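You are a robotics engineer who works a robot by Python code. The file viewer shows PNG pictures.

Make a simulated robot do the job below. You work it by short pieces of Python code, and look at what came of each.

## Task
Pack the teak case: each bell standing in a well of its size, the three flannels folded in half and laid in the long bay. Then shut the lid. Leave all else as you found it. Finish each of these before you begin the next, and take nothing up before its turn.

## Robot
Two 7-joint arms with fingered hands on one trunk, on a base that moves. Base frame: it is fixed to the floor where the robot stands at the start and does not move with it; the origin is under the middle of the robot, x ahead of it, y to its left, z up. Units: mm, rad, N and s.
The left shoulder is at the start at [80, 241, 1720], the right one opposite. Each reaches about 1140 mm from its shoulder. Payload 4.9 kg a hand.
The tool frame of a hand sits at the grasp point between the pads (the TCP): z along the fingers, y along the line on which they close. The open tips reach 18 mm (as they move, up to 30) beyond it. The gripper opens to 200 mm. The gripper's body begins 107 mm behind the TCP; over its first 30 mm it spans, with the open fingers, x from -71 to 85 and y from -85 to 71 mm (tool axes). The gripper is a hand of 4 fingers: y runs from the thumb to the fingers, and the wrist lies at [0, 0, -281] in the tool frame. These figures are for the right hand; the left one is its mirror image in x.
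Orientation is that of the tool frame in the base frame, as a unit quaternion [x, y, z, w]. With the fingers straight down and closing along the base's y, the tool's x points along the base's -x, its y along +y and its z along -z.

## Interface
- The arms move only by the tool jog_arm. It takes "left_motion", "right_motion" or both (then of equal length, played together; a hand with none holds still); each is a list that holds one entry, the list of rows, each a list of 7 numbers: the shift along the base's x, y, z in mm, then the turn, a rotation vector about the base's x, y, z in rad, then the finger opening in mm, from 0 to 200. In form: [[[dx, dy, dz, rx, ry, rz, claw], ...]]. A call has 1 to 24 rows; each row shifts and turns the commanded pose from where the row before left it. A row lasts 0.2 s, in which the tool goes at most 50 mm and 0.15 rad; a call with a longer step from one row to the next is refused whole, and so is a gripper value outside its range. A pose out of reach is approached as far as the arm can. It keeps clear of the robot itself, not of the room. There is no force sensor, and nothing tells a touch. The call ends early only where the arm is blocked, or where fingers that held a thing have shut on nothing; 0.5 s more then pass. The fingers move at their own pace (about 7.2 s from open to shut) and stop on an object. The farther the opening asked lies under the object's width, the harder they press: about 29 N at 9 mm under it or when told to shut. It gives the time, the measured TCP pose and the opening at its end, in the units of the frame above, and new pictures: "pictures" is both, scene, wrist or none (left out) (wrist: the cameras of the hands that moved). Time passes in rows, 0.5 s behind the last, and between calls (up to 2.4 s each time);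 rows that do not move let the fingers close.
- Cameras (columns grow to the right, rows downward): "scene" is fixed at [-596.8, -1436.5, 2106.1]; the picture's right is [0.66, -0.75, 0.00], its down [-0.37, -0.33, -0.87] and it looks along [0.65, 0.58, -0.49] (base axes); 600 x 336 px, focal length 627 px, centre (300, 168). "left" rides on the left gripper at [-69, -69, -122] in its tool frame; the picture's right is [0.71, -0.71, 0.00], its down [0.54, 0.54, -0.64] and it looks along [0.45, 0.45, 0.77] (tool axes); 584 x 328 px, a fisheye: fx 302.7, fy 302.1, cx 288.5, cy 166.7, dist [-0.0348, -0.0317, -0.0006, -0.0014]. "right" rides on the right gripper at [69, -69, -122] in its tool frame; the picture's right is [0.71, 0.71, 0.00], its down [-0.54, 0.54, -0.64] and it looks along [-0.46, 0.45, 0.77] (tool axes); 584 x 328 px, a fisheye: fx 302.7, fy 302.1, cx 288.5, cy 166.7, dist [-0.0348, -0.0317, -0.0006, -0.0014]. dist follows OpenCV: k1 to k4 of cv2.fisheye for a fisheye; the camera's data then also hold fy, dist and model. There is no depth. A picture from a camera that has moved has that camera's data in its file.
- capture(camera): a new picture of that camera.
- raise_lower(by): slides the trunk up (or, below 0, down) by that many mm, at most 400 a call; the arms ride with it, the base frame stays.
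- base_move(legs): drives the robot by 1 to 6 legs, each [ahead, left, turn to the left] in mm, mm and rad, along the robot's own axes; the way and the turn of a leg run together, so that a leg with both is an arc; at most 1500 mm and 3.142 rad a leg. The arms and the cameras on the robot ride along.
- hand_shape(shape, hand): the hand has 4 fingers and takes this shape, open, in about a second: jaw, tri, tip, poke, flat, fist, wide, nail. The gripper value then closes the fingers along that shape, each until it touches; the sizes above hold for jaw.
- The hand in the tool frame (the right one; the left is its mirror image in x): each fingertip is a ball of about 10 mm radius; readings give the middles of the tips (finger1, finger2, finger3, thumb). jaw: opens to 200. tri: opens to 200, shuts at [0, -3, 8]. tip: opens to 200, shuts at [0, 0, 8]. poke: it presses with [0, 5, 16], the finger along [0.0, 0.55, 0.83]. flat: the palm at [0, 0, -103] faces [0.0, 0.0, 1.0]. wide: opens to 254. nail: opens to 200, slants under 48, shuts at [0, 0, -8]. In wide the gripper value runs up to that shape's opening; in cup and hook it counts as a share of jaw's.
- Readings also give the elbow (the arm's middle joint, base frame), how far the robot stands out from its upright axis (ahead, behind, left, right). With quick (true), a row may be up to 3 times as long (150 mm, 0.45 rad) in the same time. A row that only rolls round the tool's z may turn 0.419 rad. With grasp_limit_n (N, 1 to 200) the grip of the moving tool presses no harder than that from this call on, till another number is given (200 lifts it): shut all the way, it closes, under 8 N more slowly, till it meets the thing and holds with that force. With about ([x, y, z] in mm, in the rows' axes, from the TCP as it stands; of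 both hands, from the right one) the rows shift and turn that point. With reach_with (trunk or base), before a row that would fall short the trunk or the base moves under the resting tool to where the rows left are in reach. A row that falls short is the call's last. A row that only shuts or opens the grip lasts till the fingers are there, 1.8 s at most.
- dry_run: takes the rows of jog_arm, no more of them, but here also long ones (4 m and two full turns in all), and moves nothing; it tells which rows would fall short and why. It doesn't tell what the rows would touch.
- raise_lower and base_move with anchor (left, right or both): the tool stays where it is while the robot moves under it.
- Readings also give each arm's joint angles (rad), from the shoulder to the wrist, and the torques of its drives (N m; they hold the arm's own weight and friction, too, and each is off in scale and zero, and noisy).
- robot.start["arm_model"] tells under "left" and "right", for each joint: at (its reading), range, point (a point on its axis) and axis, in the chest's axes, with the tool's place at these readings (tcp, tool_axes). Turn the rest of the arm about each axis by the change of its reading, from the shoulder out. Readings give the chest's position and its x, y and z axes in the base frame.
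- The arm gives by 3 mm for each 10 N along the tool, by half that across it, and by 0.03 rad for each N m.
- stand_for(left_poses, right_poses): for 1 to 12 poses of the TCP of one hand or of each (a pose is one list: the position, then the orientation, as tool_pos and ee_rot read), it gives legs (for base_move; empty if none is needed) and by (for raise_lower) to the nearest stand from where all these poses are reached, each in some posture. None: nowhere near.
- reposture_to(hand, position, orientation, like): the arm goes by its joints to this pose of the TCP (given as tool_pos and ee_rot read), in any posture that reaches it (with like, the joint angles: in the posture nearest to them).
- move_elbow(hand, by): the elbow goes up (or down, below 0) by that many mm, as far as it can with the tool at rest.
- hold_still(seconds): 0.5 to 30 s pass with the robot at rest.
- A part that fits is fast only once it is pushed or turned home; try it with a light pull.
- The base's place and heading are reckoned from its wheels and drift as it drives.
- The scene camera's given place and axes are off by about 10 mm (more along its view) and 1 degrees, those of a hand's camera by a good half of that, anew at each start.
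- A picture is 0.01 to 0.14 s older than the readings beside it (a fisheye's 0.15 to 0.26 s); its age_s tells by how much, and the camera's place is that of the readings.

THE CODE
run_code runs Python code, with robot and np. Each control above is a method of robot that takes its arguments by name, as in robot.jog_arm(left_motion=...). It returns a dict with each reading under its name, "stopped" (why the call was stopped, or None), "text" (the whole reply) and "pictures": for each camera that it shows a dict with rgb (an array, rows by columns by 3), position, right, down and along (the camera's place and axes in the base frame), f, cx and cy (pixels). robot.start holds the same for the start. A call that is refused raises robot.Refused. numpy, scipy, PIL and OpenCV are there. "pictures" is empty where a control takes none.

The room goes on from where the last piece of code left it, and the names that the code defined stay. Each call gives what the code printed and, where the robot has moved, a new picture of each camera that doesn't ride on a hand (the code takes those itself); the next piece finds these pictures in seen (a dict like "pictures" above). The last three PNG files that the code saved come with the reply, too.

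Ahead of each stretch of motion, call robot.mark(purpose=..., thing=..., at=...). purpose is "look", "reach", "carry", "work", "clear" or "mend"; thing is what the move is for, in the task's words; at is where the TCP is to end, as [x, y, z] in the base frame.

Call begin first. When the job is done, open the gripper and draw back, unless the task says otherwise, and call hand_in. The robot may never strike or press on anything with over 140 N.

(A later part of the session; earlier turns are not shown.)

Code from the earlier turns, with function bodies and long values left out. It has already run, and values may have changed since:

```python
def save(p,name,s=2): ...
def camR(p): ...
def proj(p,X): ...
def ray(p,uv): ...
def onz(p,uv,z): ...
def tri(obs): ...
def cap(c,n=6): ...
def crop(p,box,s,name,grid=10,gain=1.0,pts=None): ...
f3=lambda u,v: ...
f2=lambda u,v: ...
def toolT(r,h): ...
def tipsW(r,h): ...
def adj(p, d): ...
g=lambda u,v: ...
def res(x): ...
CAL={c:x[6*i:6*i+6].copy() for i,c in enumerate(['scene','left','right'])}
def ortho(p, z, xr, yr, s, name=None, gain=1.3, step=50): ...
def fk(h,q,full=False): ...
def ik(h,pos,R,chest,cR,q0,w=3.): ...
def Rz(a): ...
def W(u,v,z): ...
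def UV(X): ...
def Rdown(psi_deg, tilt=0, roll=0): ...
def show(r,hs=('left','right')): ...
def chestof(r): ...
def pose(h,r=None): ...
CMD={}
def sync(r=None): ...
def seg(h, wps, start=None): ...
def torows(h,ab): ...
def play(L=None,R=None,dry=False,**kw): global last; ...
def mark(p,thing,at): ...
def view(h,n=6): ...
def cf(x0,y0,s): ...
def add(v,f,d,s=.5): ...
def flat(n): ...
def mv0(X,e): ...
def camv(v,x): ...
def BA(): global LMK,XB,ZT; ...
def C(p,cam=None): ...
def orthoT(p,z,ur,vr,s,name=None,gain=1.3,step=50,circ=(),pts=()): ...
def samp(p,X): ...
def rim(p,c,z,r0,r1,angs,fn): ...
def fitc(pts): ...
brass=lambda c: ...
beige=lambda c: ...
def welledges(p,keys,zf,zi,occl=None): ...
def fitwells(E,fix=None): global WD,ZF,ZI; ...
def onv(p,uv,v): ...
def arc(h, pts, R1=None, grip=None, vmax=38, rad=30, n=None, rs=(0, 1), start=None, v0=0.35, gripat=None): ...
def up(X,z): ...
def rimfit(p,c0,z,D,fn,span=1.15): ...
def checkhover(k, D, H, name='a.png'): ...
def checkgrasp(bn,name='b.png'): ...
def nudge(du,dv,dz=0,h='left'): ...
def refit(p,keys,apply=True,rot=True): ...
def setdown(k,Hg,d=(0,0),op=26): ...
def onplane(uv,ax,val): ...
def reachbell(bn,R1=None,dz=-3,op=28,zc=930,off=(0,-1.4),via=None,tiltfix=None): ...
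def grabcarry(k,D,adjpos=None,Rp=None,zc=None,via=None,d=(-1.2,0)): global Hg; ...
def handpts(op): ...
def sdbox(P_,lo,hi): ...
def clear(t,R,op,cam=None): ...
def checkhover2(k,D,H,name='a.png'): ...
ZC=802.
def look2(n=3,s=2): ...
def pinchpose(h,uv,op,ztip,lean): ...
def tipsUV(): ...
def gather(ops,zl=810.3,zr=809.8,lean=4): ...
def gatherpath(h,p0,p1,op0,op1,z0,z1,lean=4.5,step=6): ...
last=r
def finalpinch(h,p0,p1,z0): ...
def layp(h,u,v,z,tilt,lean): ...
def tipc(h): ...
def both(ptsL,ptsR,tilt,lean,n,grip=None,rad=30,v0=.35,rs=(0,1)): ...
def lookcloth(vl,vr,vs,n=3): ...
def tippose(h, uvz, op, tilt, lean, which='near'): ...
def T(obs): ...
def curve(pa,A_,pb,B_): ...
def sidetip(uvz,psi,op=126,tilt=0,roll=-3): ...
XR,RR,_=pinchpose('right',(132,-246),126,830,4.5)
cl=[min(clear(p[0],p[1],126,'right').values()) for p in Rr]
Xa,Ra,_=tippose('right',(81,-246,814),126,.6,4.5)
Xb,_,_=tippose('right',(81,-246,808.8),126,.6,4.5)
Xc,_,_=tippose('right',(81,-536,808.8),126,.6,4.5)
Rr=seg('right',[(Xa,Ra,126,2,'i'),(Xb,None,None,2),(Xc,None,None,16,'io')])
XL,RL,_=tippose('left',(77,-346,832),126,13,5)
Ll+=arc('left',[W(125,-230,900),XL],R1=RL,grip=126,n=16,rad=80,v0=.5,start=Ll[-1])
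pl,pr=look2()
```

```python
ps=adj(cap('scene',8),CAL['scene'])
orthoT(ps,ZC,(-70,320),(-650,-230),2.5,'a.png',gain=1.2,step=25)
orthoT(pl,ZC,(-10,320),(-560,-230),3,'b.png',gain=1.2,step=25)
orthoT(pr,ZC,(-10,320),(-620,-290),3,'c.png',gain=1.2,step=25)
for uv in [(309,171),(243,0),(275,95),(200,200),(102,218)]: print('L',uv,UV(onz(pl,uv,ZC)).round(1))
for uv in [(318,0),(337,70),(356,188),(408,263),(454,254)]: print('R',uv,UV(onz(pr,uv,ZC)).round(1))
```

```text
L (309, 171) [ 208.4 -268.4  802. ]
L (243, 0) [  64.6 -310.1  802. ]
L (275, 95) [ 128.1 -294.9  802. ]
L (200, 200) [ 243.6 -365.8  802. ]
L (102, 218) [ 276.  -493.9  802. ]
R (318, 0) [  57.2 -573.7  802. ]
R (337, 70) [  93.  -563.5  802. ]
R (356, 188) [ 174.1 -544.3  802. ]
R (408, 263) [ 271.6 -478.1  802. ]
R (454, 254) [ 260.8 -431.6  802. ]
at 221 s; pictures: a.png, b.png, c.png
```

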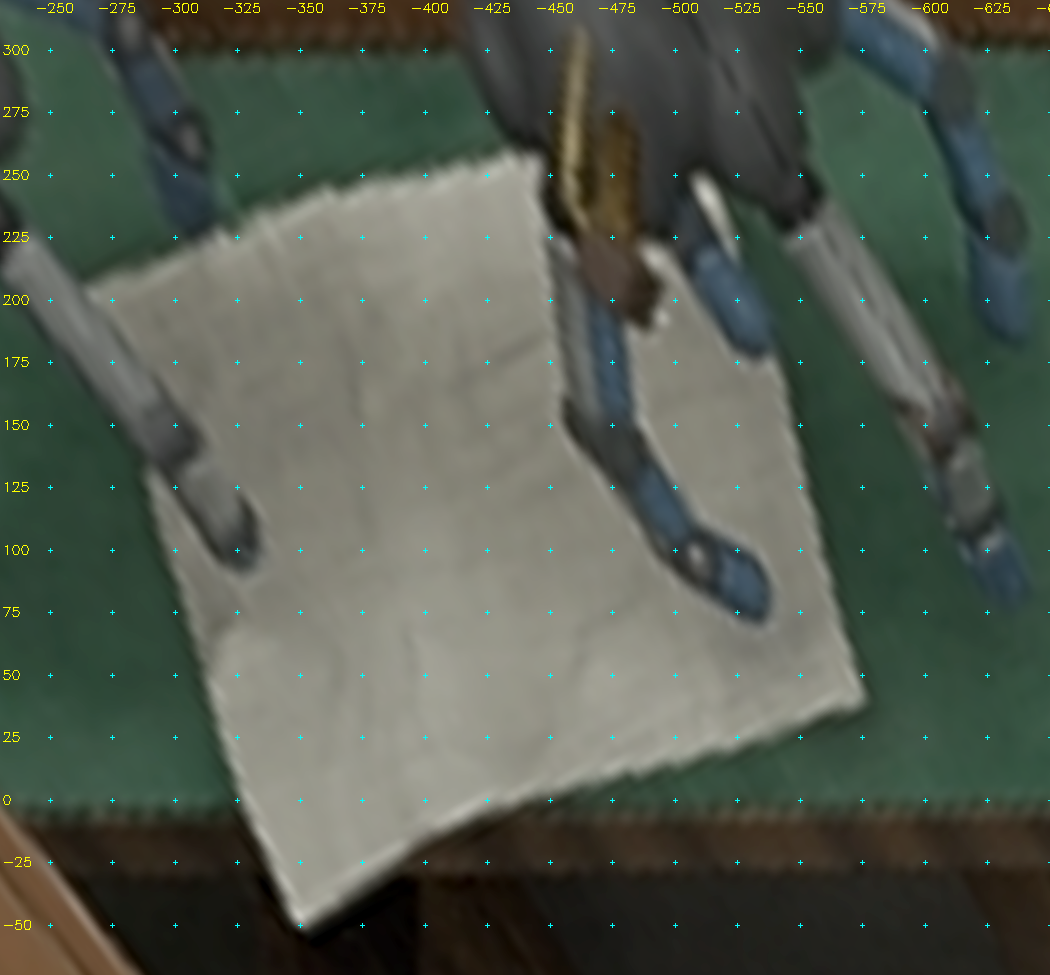

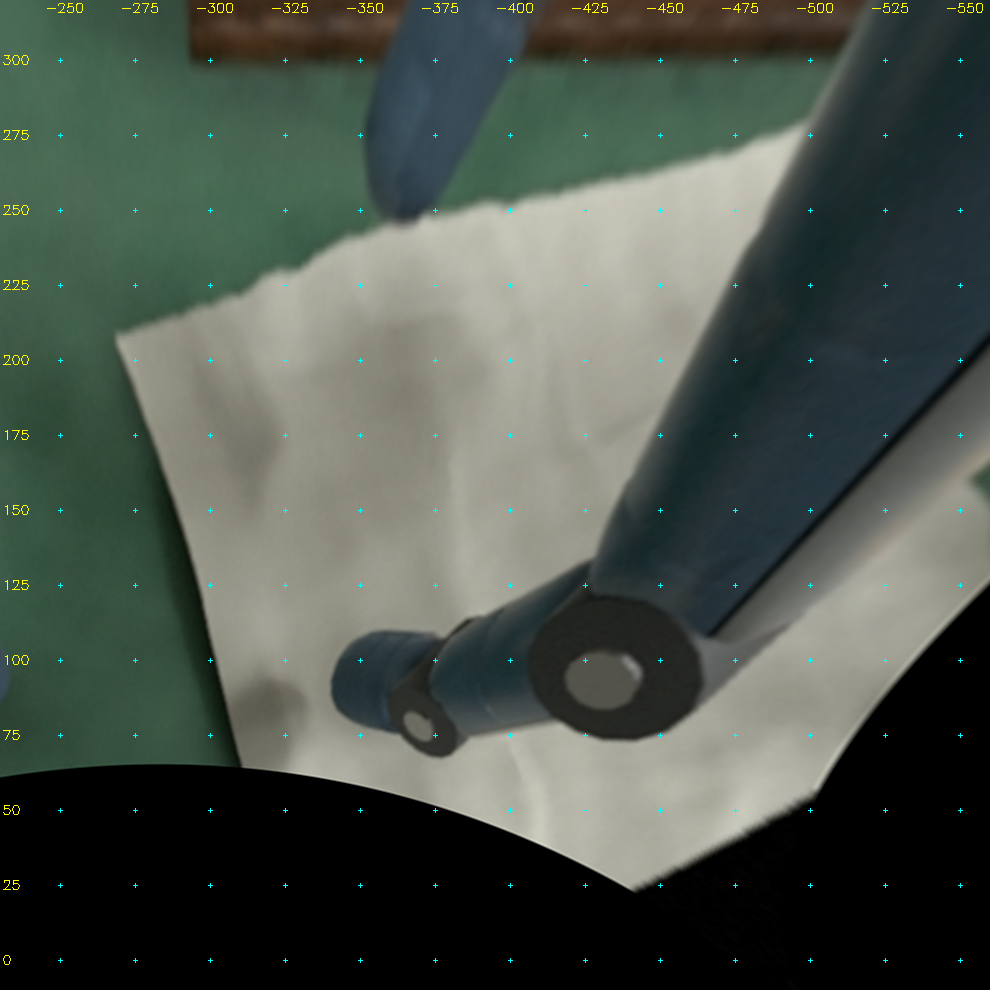

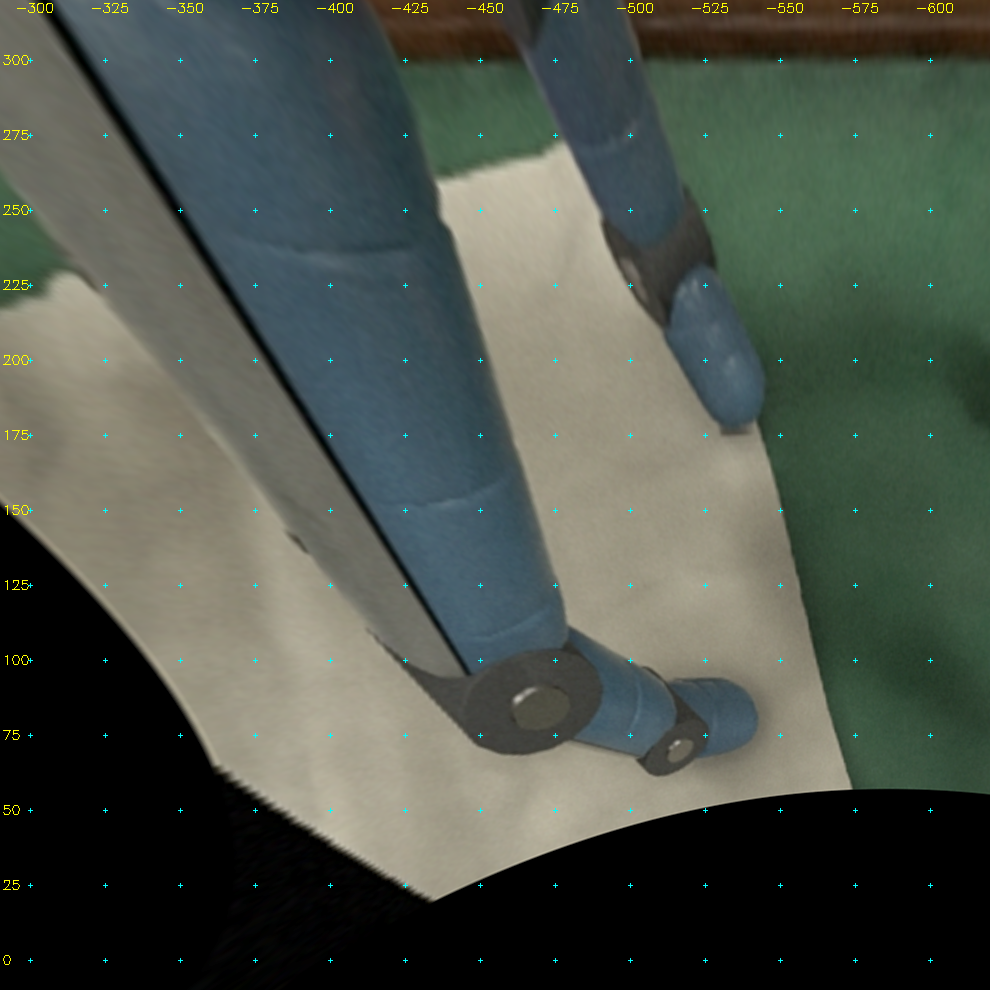

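```python
YAW=15
eu=np.array([np.cos(np.radians(YAW)),np.sin(np.radians(YAW))]); ev=np.array([-eu[1],eu[0]])
def tipy(h,uv,z,op,tilt,lean,yaw=None,which='near'):
    yaw=YAW if yaw is None else yaw
    sg=1 if h=='left' else -1; R_=Rz(np.radians(yaw))@Rdown(-45*sg,tilt,lean*sg); r_=10+op/2
    loc=np.array([-sg*r_,0,8.]) if which=='near' else np.array([0,r_,8.])
    return W(uv[0],uv[1],z)-R_@loc,R_,op
print(Rz(.1)[0])
pL=np.array([25,-350.]); pR=np.array([81,-536.])
Ll=[];Rr=[]
for i in range(1,7):
    s=(1-np.cos(np.pi*i/6))/2*.6+.4*i/6
    Ll.append(tipy('left',np.array([77,-346])*(1-s)+pL*s,[831,829,826,821,814,808.8][i-1],126,13,5,yaw=YAW*s))
    Rr.append(tipy('right',pR,808.8,126,.6+12.4*s,4.5+.5*s,yaw=YAW*s))
for i in range(1,7):
    s=(1-np.cos(np.pi*i/6))/2*.5+.5*i/6
    Ll.append(tipy('left',pL+48*s*eu,808.8,126,13,5)); Rr.append(tipy('right',pR+50*s*eu,808.8,126,13,5))
play(L=Ll,R=Rr,dry=True)
```

```text
[ 0.995 -0.1    0.   ]
every row is in reach
left fingertips at the last pose, as now bent (base frame): [[562.0, -243.0, 809.0], [652.0, -199.0, 832.0], [604.0, -108.0, 840.0], [516.0, -153.0, 818.0]]
right fingertips at the last pose, as now bent (base frame): [[656.0, -414.0, 808.0], [745.0, -370.0, 831.0], [789.0, -462.0, 840.0], [700.0, -507.0, 817.0]]
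at 221 s; pictures: scene
```

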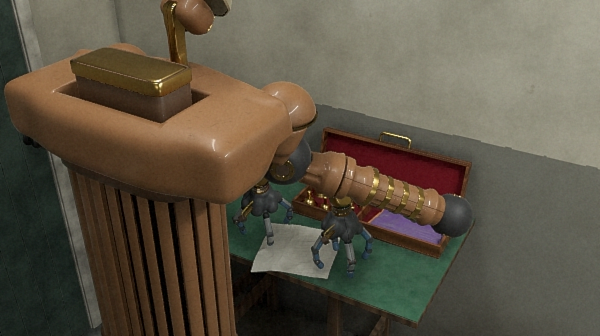

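```python
mark('work','white flannel',Ll[-1][0])
r=play(L=Ll,R=Rr); tipsUV()
pl,pr=look2()
ps=adj(cap('scene',8),CAL['scene'])
orthoT(ps,ZC,(-40,320),(-650,-230),2.8,'c.png',gain=1.2,step=25);
```

```text
t 223.4 stopped None
left uvz [ 102.6 -276.9  834.4] w 125.1 q [0.864, 0.881, -2.073, 2.262, 0.557, -1.81, 0.998] elb [  14.  101. 1090.]
right uvz [ 185.9 -560.2  833.6] w 125.1 q [0.974, 1.246, -2.143, 2.197, 0.723, -1.323, 0.384] elb [   8. -935. 1226.]
  err [-1.4 -0.9  1.8] [-0.99  0.51 -0.48]
  err [-2.3 -1.   1. ] [0.11 0.91 0.24]
left [[70.1, -338.6, 812.9], [166.7, -312.6, 834.0], [138.2, -214.5, 841.4], [42.6, -239.4, 820.2]]
right [[128.0, -524.5, 811.3], [223.6, -496.8, 833.1], [247.8, -596.4, 841.3], [151.8, -624.0, 819.4]]
view 112
view 113
at 224 s; pictures: scene, a.png, b.png, c.png
```

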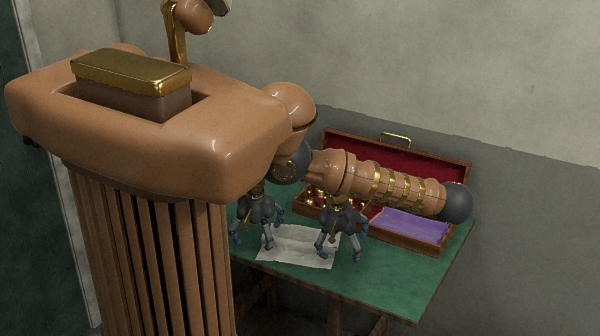

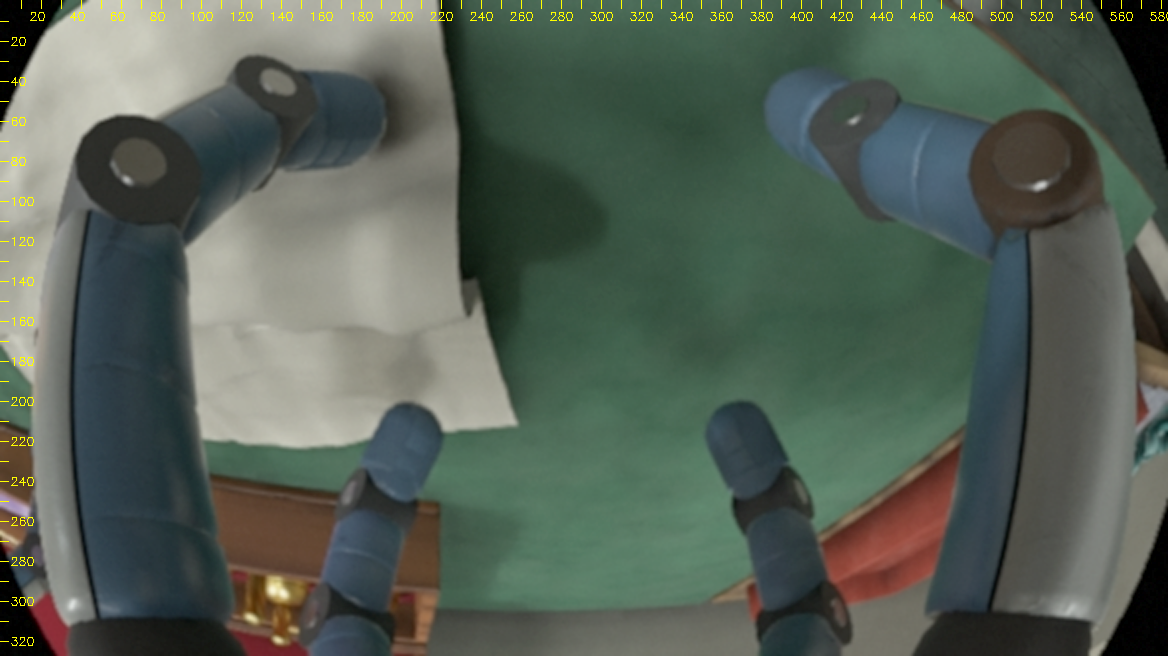

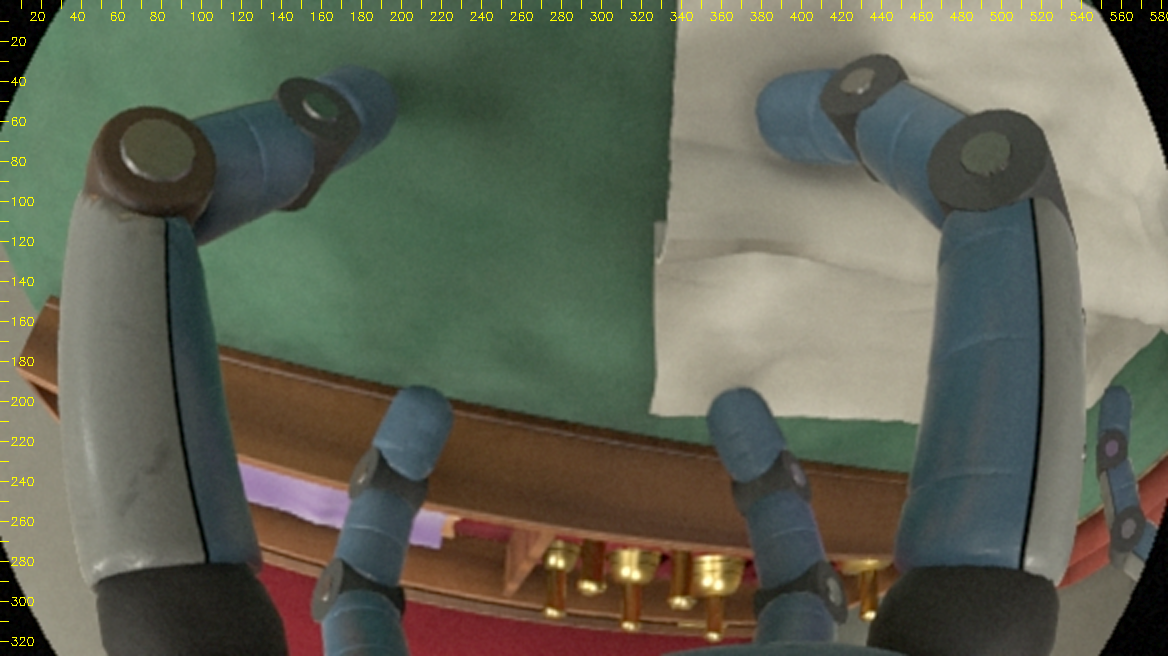

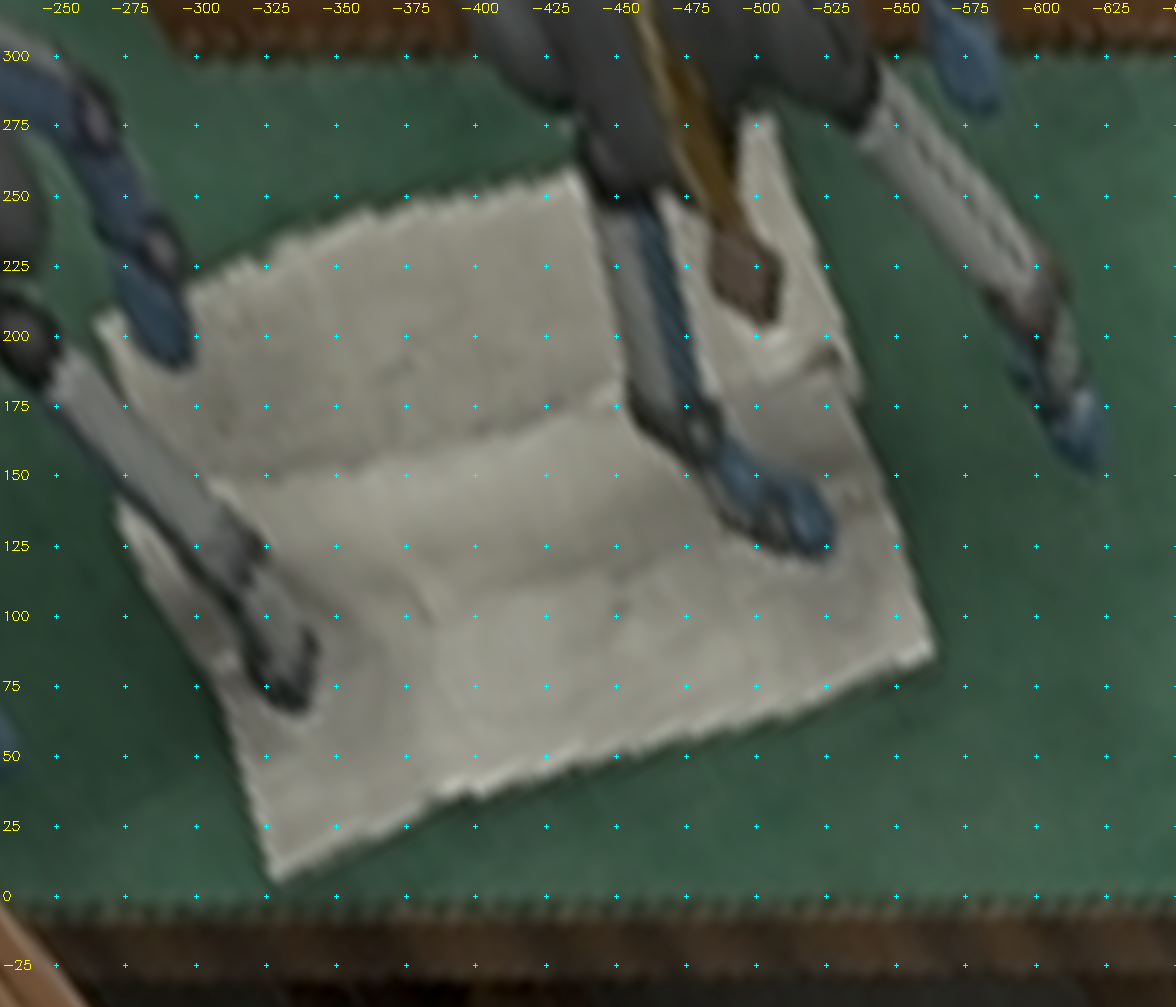

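```python
pl=C(view('left',8)); pr=C(view('right',8))
crop(pl,(160,60,280,230),6,'a.png',gain=1.0)
crop(pr,(300,60,460,230),6,'b.png',gain=1.0)
crop(ps,(245,215,350,280),10,'c.png',gain=1.0)
ab=lambda X: (round(float(X[:2]@eu),1),round(float(X[:2]@ev),1),round(float(X[2]),1))
for uv in [(258,212),(239,140),(229,100),(228,60),(220,0)]: print('L',uv,ab(UV(onz(pl,uv,ZC))))
for uv in [(325,206),(327,111),(334,100),(336,50),(339,0)]: print('R',uv,ab(UV(onz(pr,uv,ZC))))
for h in ('left','right'): print(h,[ab(t) for t in UV(tipsW(last,h))], 'cam',ab(UV((pl if h=='left' else pr)['position'])))
for z in (810,815,820,825,830): print(z,ab(UV(onz(pl,(233,158),z))),ab(UV(onz(pr,(330,131),z))))
```

```text
view 114
view 115
L (258, 212) (133.9, -312.8, 802.0)
L (239, 140) (46.4, -318.5, 802.0)
L (229, 100) (15.2, -320.6, 802.0)
L (228, 60) (-9.6, -318.4, 802.0)
L (220, 0) (-41.2, -319.0, 802.0)
R (325, 206) (140.3, -563.1, 802.0)
R (327, 111) (32.6, -570.0, 802.0)
R (334, 100) (24.0, -566.7, 802.0)
R (336, 50) (-8.5, -568.1, 802.0)
R (339, 0) (-35.8, -568.4, 802.0)
left [(-19.9, -345.2, 812.9), (80.1, -345.1, 834.0), (78.0, -242.9, 841.4), (-20.8, -242.2, 820.2)] cam (-84.5, -301.1, 925.3)
right [(-12.1, -539.8, 811.3), (87.4, -537.8, 833.1), (85.0, -640.2, 841.3), (-14.9, -642.0, 819.4)] cam (-83.8, -579.4, 931.0)
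810 (53.2, -322.6, 810.0) (40.7, -567.8, 810.0)
815 (47.2, -321.7, 815.0) (35.6, -568.2, 815.0)
820 (41.3, -320.8, 820.0) (30.4, -568.7, 820.0)
825 (35.3, -319.8, 825.0) (25.3, -569.2, 825.0)
830 (29.3, -318.9, 830.0) (20.2, -569.7, 830.0)
at 224 s; pictures: a.png, b.png, c.png
```

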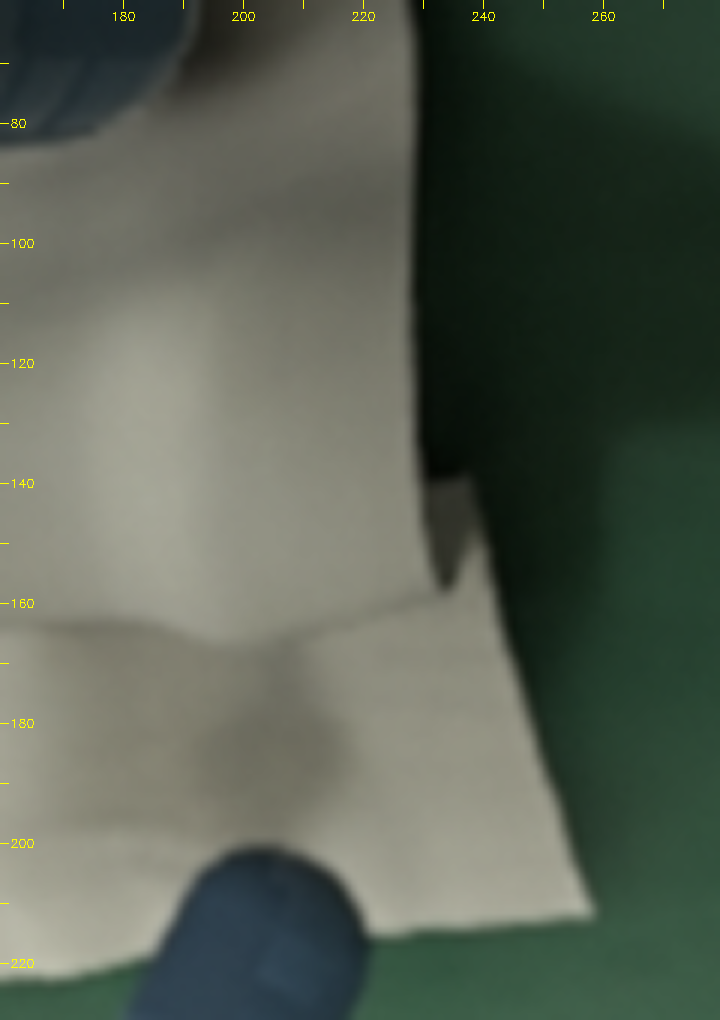

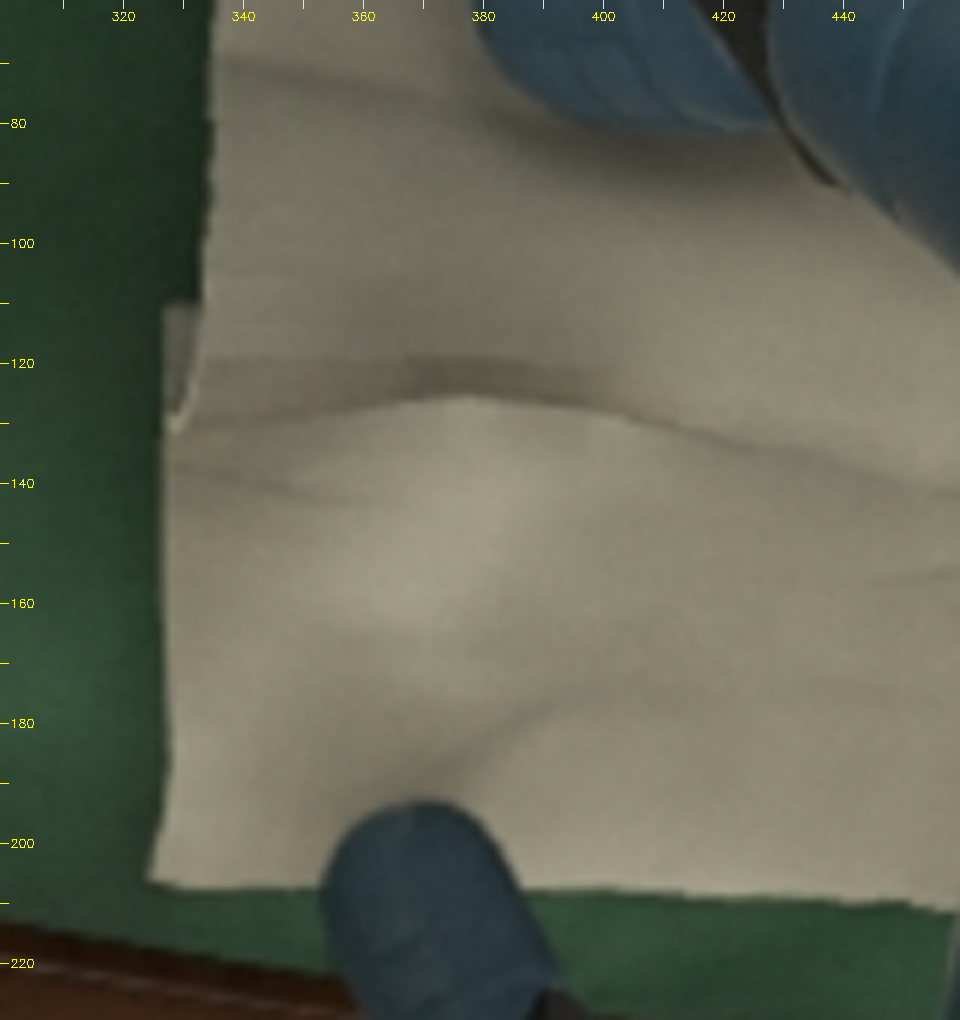

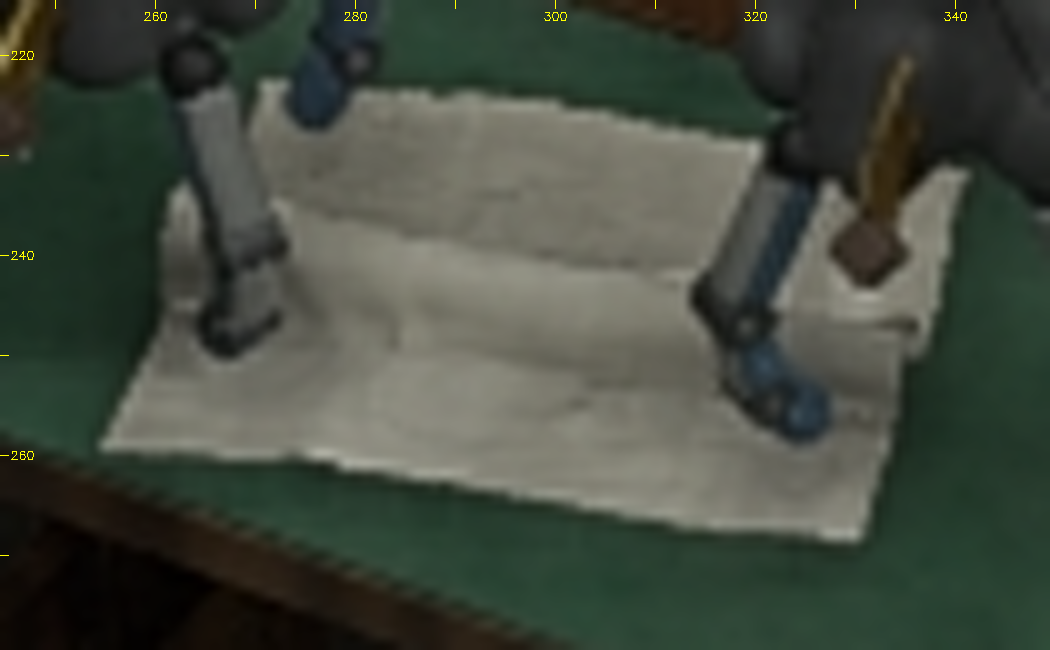

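```python
def AB(a,b): return a*eu+b*ev
def pinchy(h,a,b,op,z,lean,tilt=0):
    sg=1 if h=='left' else -1; R_=Rz(np.radians(YAW))@Rdown(-45*sg,tilt,lean*sg); r_=10+op/2
    loc=np.array([-sg*r_/2,r_/2,8.]); q=AB(a,b)
    return W(q[0],q[1],z)-R_@loc,R_,op
def tipsAB():
    for h in ('left','right'): print(h,[ab(t) for t in UV(tipsW(last,h))])
A=[]
for h,an,an1,b0,b1,op1 in (('left',-20,-23,-345,-348,95),('right',-12,-10,-540,-538,90)):
    P=[]
    for i in range(1,9):
        s=i/8; o=126+(op1-126)*min(1,i/6.5); sg=1 if h=='left' else -1
        P.append(tipy(h,AB(an+(an1-an)*s,b0+(b1-b0)*s),814.5,o,13*(1-s)+.6*s,5-.5*s)[:2]+(max(op1,126-6*i),))
    P.append(tipy(h,AB(an1,b1),812,op1,.6,4.5)); P.append(tipy(h,AB(an1,b1),809.5,op1,.6,4.5))
    A.append(P)
mark('reach','white flannel',A[0][-1][0])
r=play(L=A[0],R=A[1]); tipsAB()
pl,pr=look2()
```

```text
t 226.3 stopped None
left uvz [  97.  -291.8  822.8] w 94.7 q [0.836, 0.895, -1.99, 2.164, 0.803, -1.728, 0.941] elb [  25.   98. 1097.]
right uvz [ 175.9 -549.   822. ] w 91.4 q [0.874, 1.236, -2.079, 2.082, 0.97, -1.389, 0.304] elb [  40. -906. 1224.]
  err [0.1 1.3 1.7] [-0.57  0.22 -0.19]
  err [-1.  -0.1  1.1] [ 0.24  0.22 -0.09]
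left [(-22.2, -347.1, 811.9), (58.3, -346.7, 812.5), (58.5, -266.0, 818.2), (-22.1, -266.0, 818.3)]
right [(-11.0, -537.7, 812.7), (66.8, -538.0, 811.3), (66.8, -614.3, 817.8), (-10.8, -614.0, 816.4)]
view 116
view 117
at 226 s; pictures: scene, a.png, b.png, c.png
```

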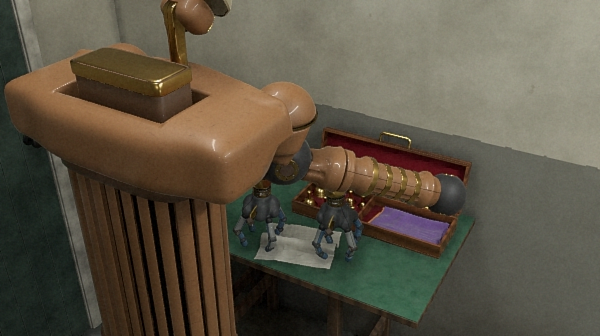

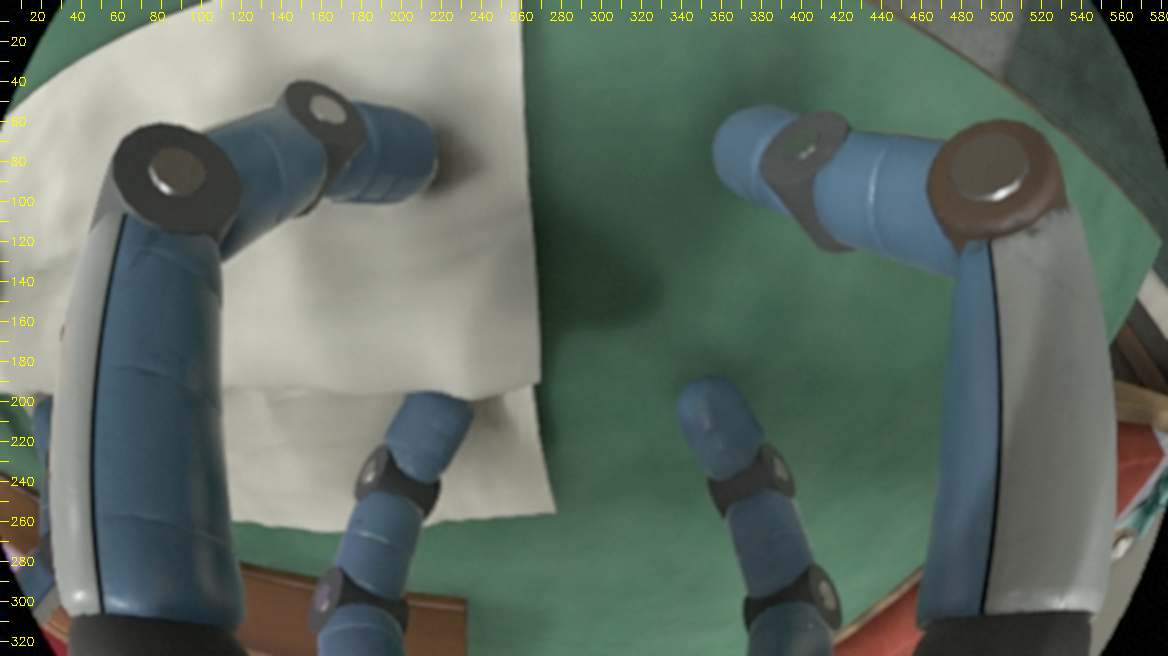

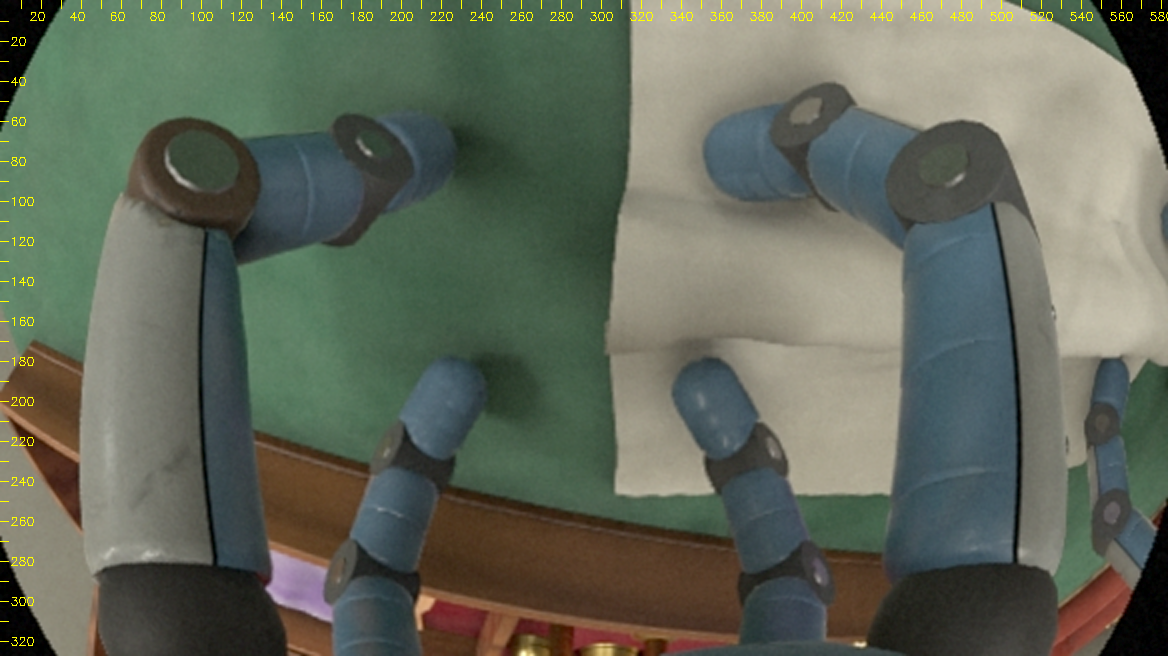

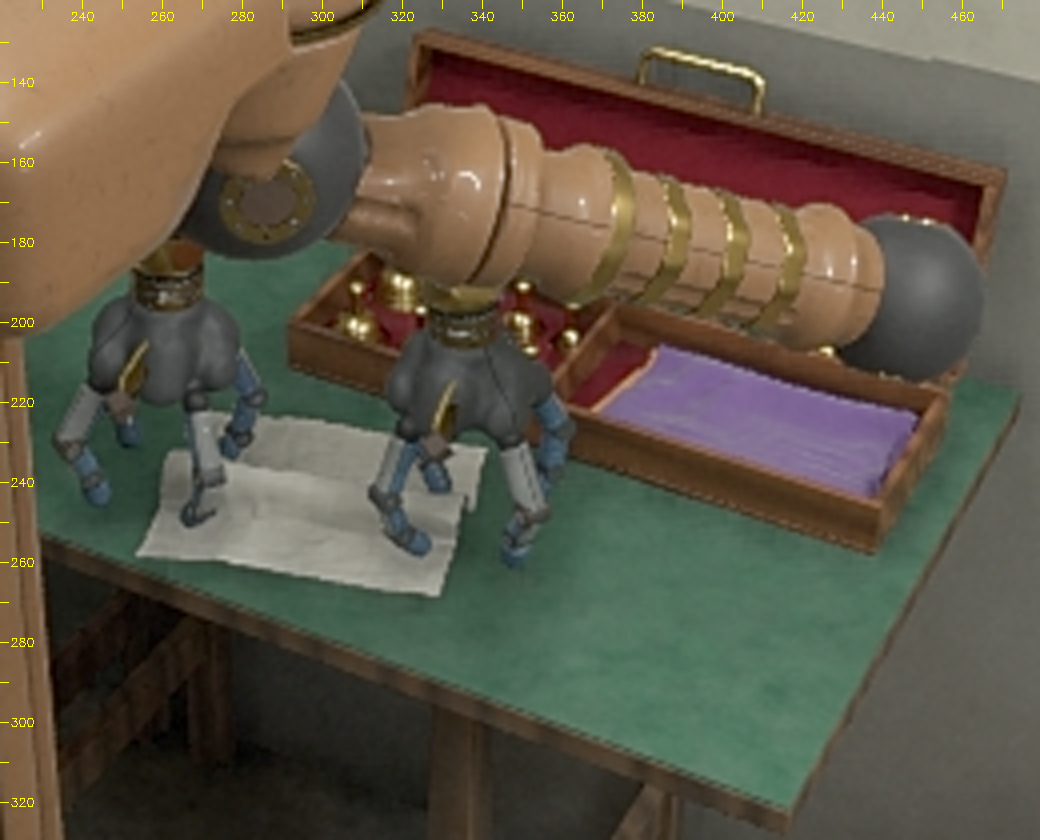

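```python
A=[]
for h,a,b,op0,tl in (('left',18,-348,95,.8),('right',29,-538,90,1.2)):
    P=[]
    for i in range(1,9):
        s=i/8; o=op0+(48-op0)*s
        P.append(pinchy(h,a,b,min(op0,o+3) if i<8 else o,809-2*s,4.5,tl*(1-s)+.3*s)[:2]+(o,))
    A.append(P)
mark('work','white flannel',A[0][-1][0])
r=play(L=A[0],R=A[1]); tipsAB()
pl,pr=look2()
ps=adj(cap('scene',8),CAL['scene'])
orthoT(ps,ZC,(-40,320),(-650,-230),2.8,'c.png',gain=1.0,step=25);
```

```text
t 228.5 stopped None
left uvz [ 103.  -307.6  821.1] w 49.5 q [0.792, 0.88, -1.963, 2.138, 0.796, -1.731, 0.944] elb [  32.   83. 1093.]
right uvz [ 173.4 -536.2  818.7] w 46.2 q [0.846, 1.218, -2.075, 2.077, 0.958, -1.407, 0.33] elb [  47. -896. 1217.]
  err [1.3 1.7 4.2] [-0.42 -0.46 -0.21]
  err [ 0.4 -1.4  1.8] [ 0.02 -0.11 -0.12]
left [(-6.8, -346.4, 810.6), (46.8, -348.0, 811.6), (43.3, -300.2, 814.9), (-3.5, -300.2, 814.5)]
right [(9.6, -543.4, 810.9), (48.8, -544.3, 812.0), (52.7, -587.5, 811.9), (5.1, -586.9, 812.1)]
view 118
view 119
at 229 s; pictures: scene, a.png, b.png, c.png
```

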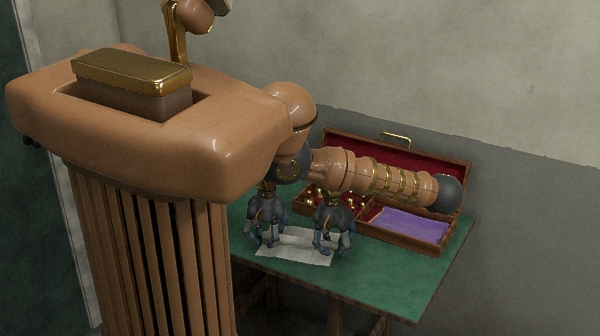

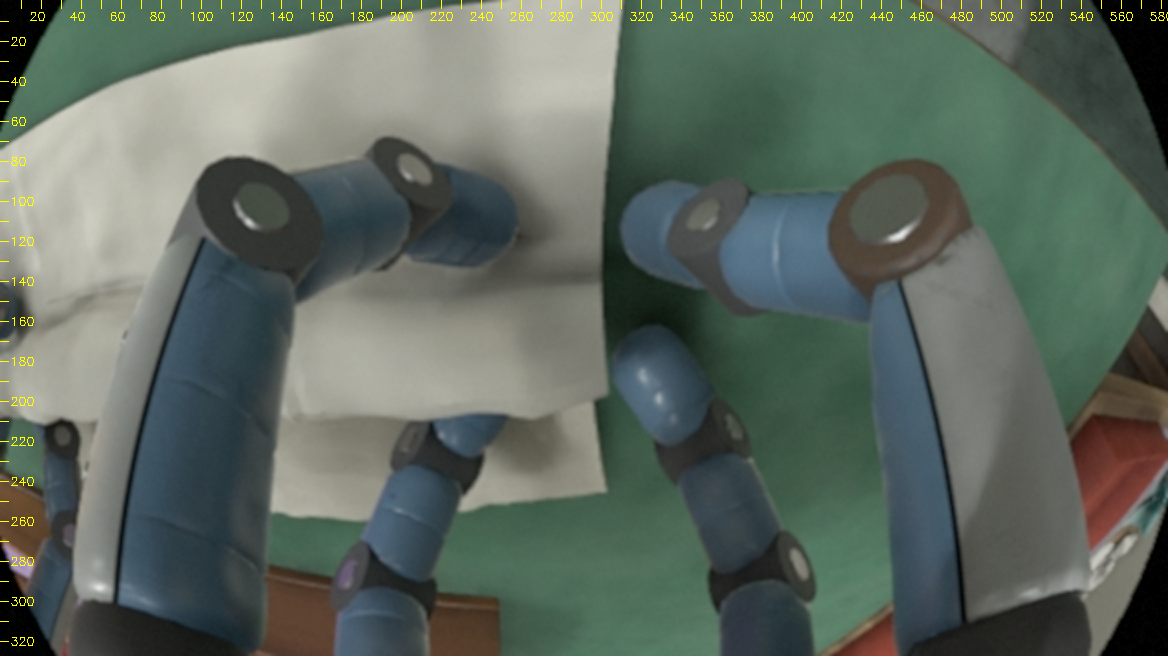

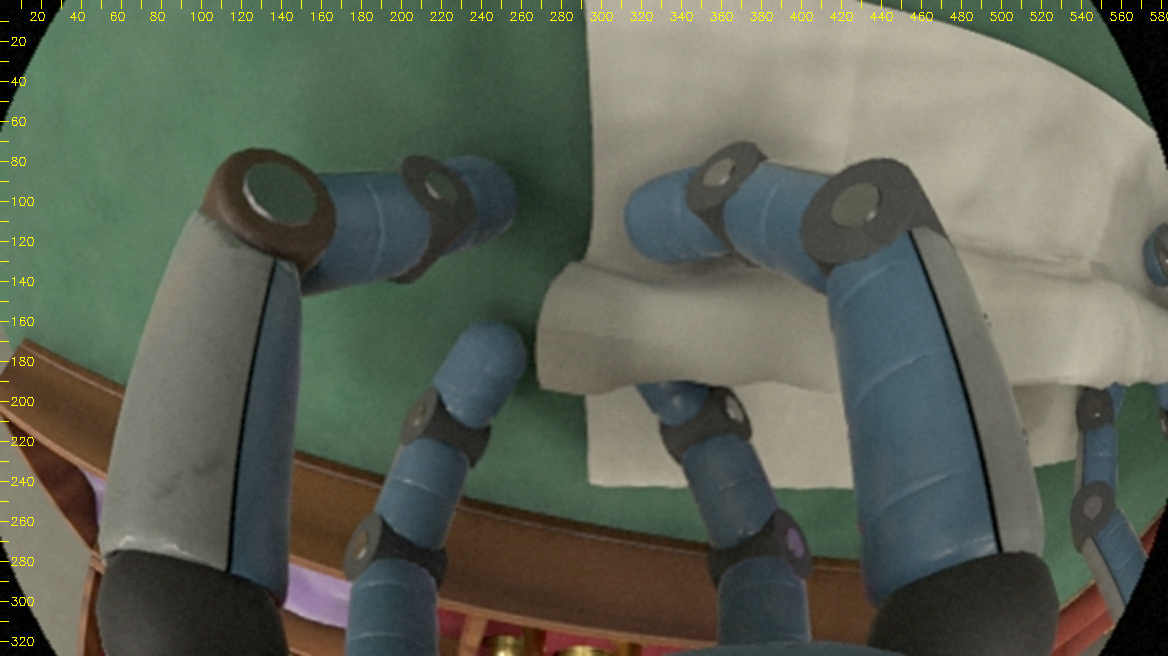

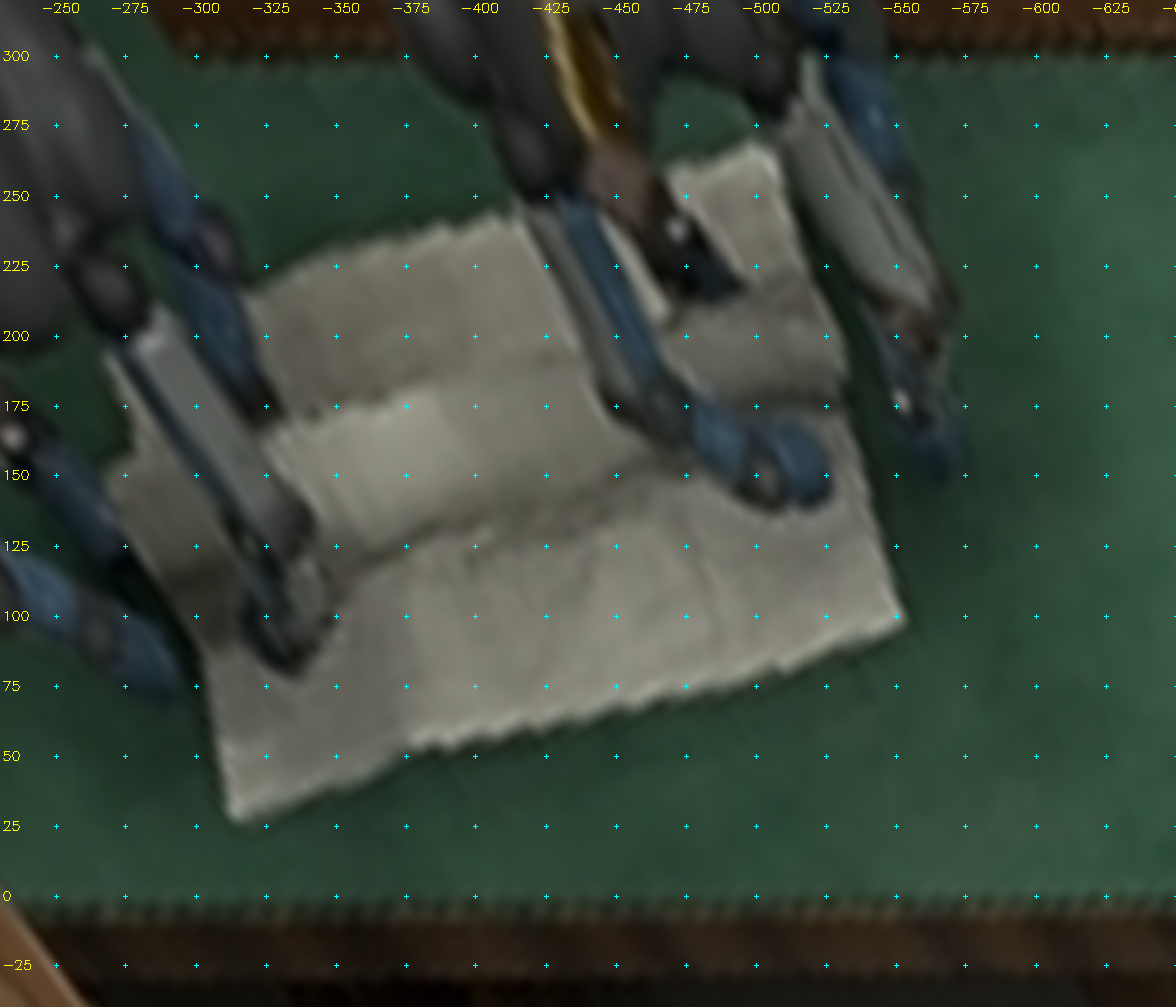

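```python
for uv in [(303,246),(240,253),(170,260),(311,0),(235,5),(150,20)]: print('L',uv,ab(UV(onz(pl,uv,ZC))))
for uv in [(294,241),(340,242),(400,243),(293,0),(295,100),(435,0)]: print('R',uv,ab(UV(onz(pr,uv,ZC))))
for q in [(26,-313),(98,-554),(92,-525),(38,-345)]: print(ab(np.r_[q,802.]))
```

```text
L (303, 246) (121.1, -309.7, 802.0)
L (240, 253) (126.6, -358.6, 802.0)
L (170, 260) (137.2, -420.3, 802.0)
L (311, 0) (-51.9, -311.3, 802.0)
L (235, 5) (-50.7, -343.3, 802.0)
L (150, 20) (-49.3, -382.2, 802.0)
R (294, 241) (129.5, -562.0, 802.0)
R (340, 242) (128.1, -525.8, 802.0)
R (400, 243) (128.7, -475.8, 802.0)
R (293, 0) (-45.6, -562.6, 802.0)
R (295, 100) (6.6, -561.8, 802.0)
R (435, 0) (-53.6, -497.1, 802.0)
(-55.9, -309.1, 802.0)
(-48.7, -560.5, 802.0)
(-47.0, -530.9, 802.0)
(-52.6, -343.1, 802.0)
at 229 s; pictures: none, as the robot has not moved
```

```python
A=[]
for h,a,b,z0 in (('left',19,-346,808),('right',29,-539,807.5)):
    P=[]
    for i,o in enumerate([42,36,29,22,14,0,0,0,0]):
        s=min(1,(i+1)/6); oo=[45,39,33,26,19,12,7,5,5][i]
        P.append(pinchy(h,a,b,oo,z0+(810-z0)*s*s,4.5-3*s,.3)[:2]+(o,))
    A.append(P)
mark('reach','white flannel',A[0][-1][0])
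r=play(L=A[0],R=A[1],grasp_limit_n=20); tipsAB()
pl,pr=look2()
```

```text
t 231.7 stopped None
left uvz [ 106.1 -319.1  818.6] w 27.1 q [0.798, 0.867, -1.958, 2.129, 0.789, -1.696, 0.932] elb [  28.   82. 1089.]
right uvz [ 169.1 -520.7  817.8] w 22.4 q [0.85, 1.208, -2.072, 2.079, 0.972, -1.37, 0.326] elb [  44. -896. 1213.]
  err [0.1 1.9 0.4] [ 0.03  0.26 -0.19]
  err [-0.7  0.6 -0.4] [ 0.08 -0.27 -0.22]
left [(8.9, -341.8, 816.8), (29.0, -342.5, 816.0), (29.2, -329.0, 817.7), (10.6, -326.7, 816.0)]
right [(18.5, -539.8, 815.3), (38.4, -540.4, 814.8), (38.8, -554.2, 814.4), (18.5, -556.6, 813.9)]
view 120
view 121
at 232 s; pictures: scene, a.png, b.png, c.png
```

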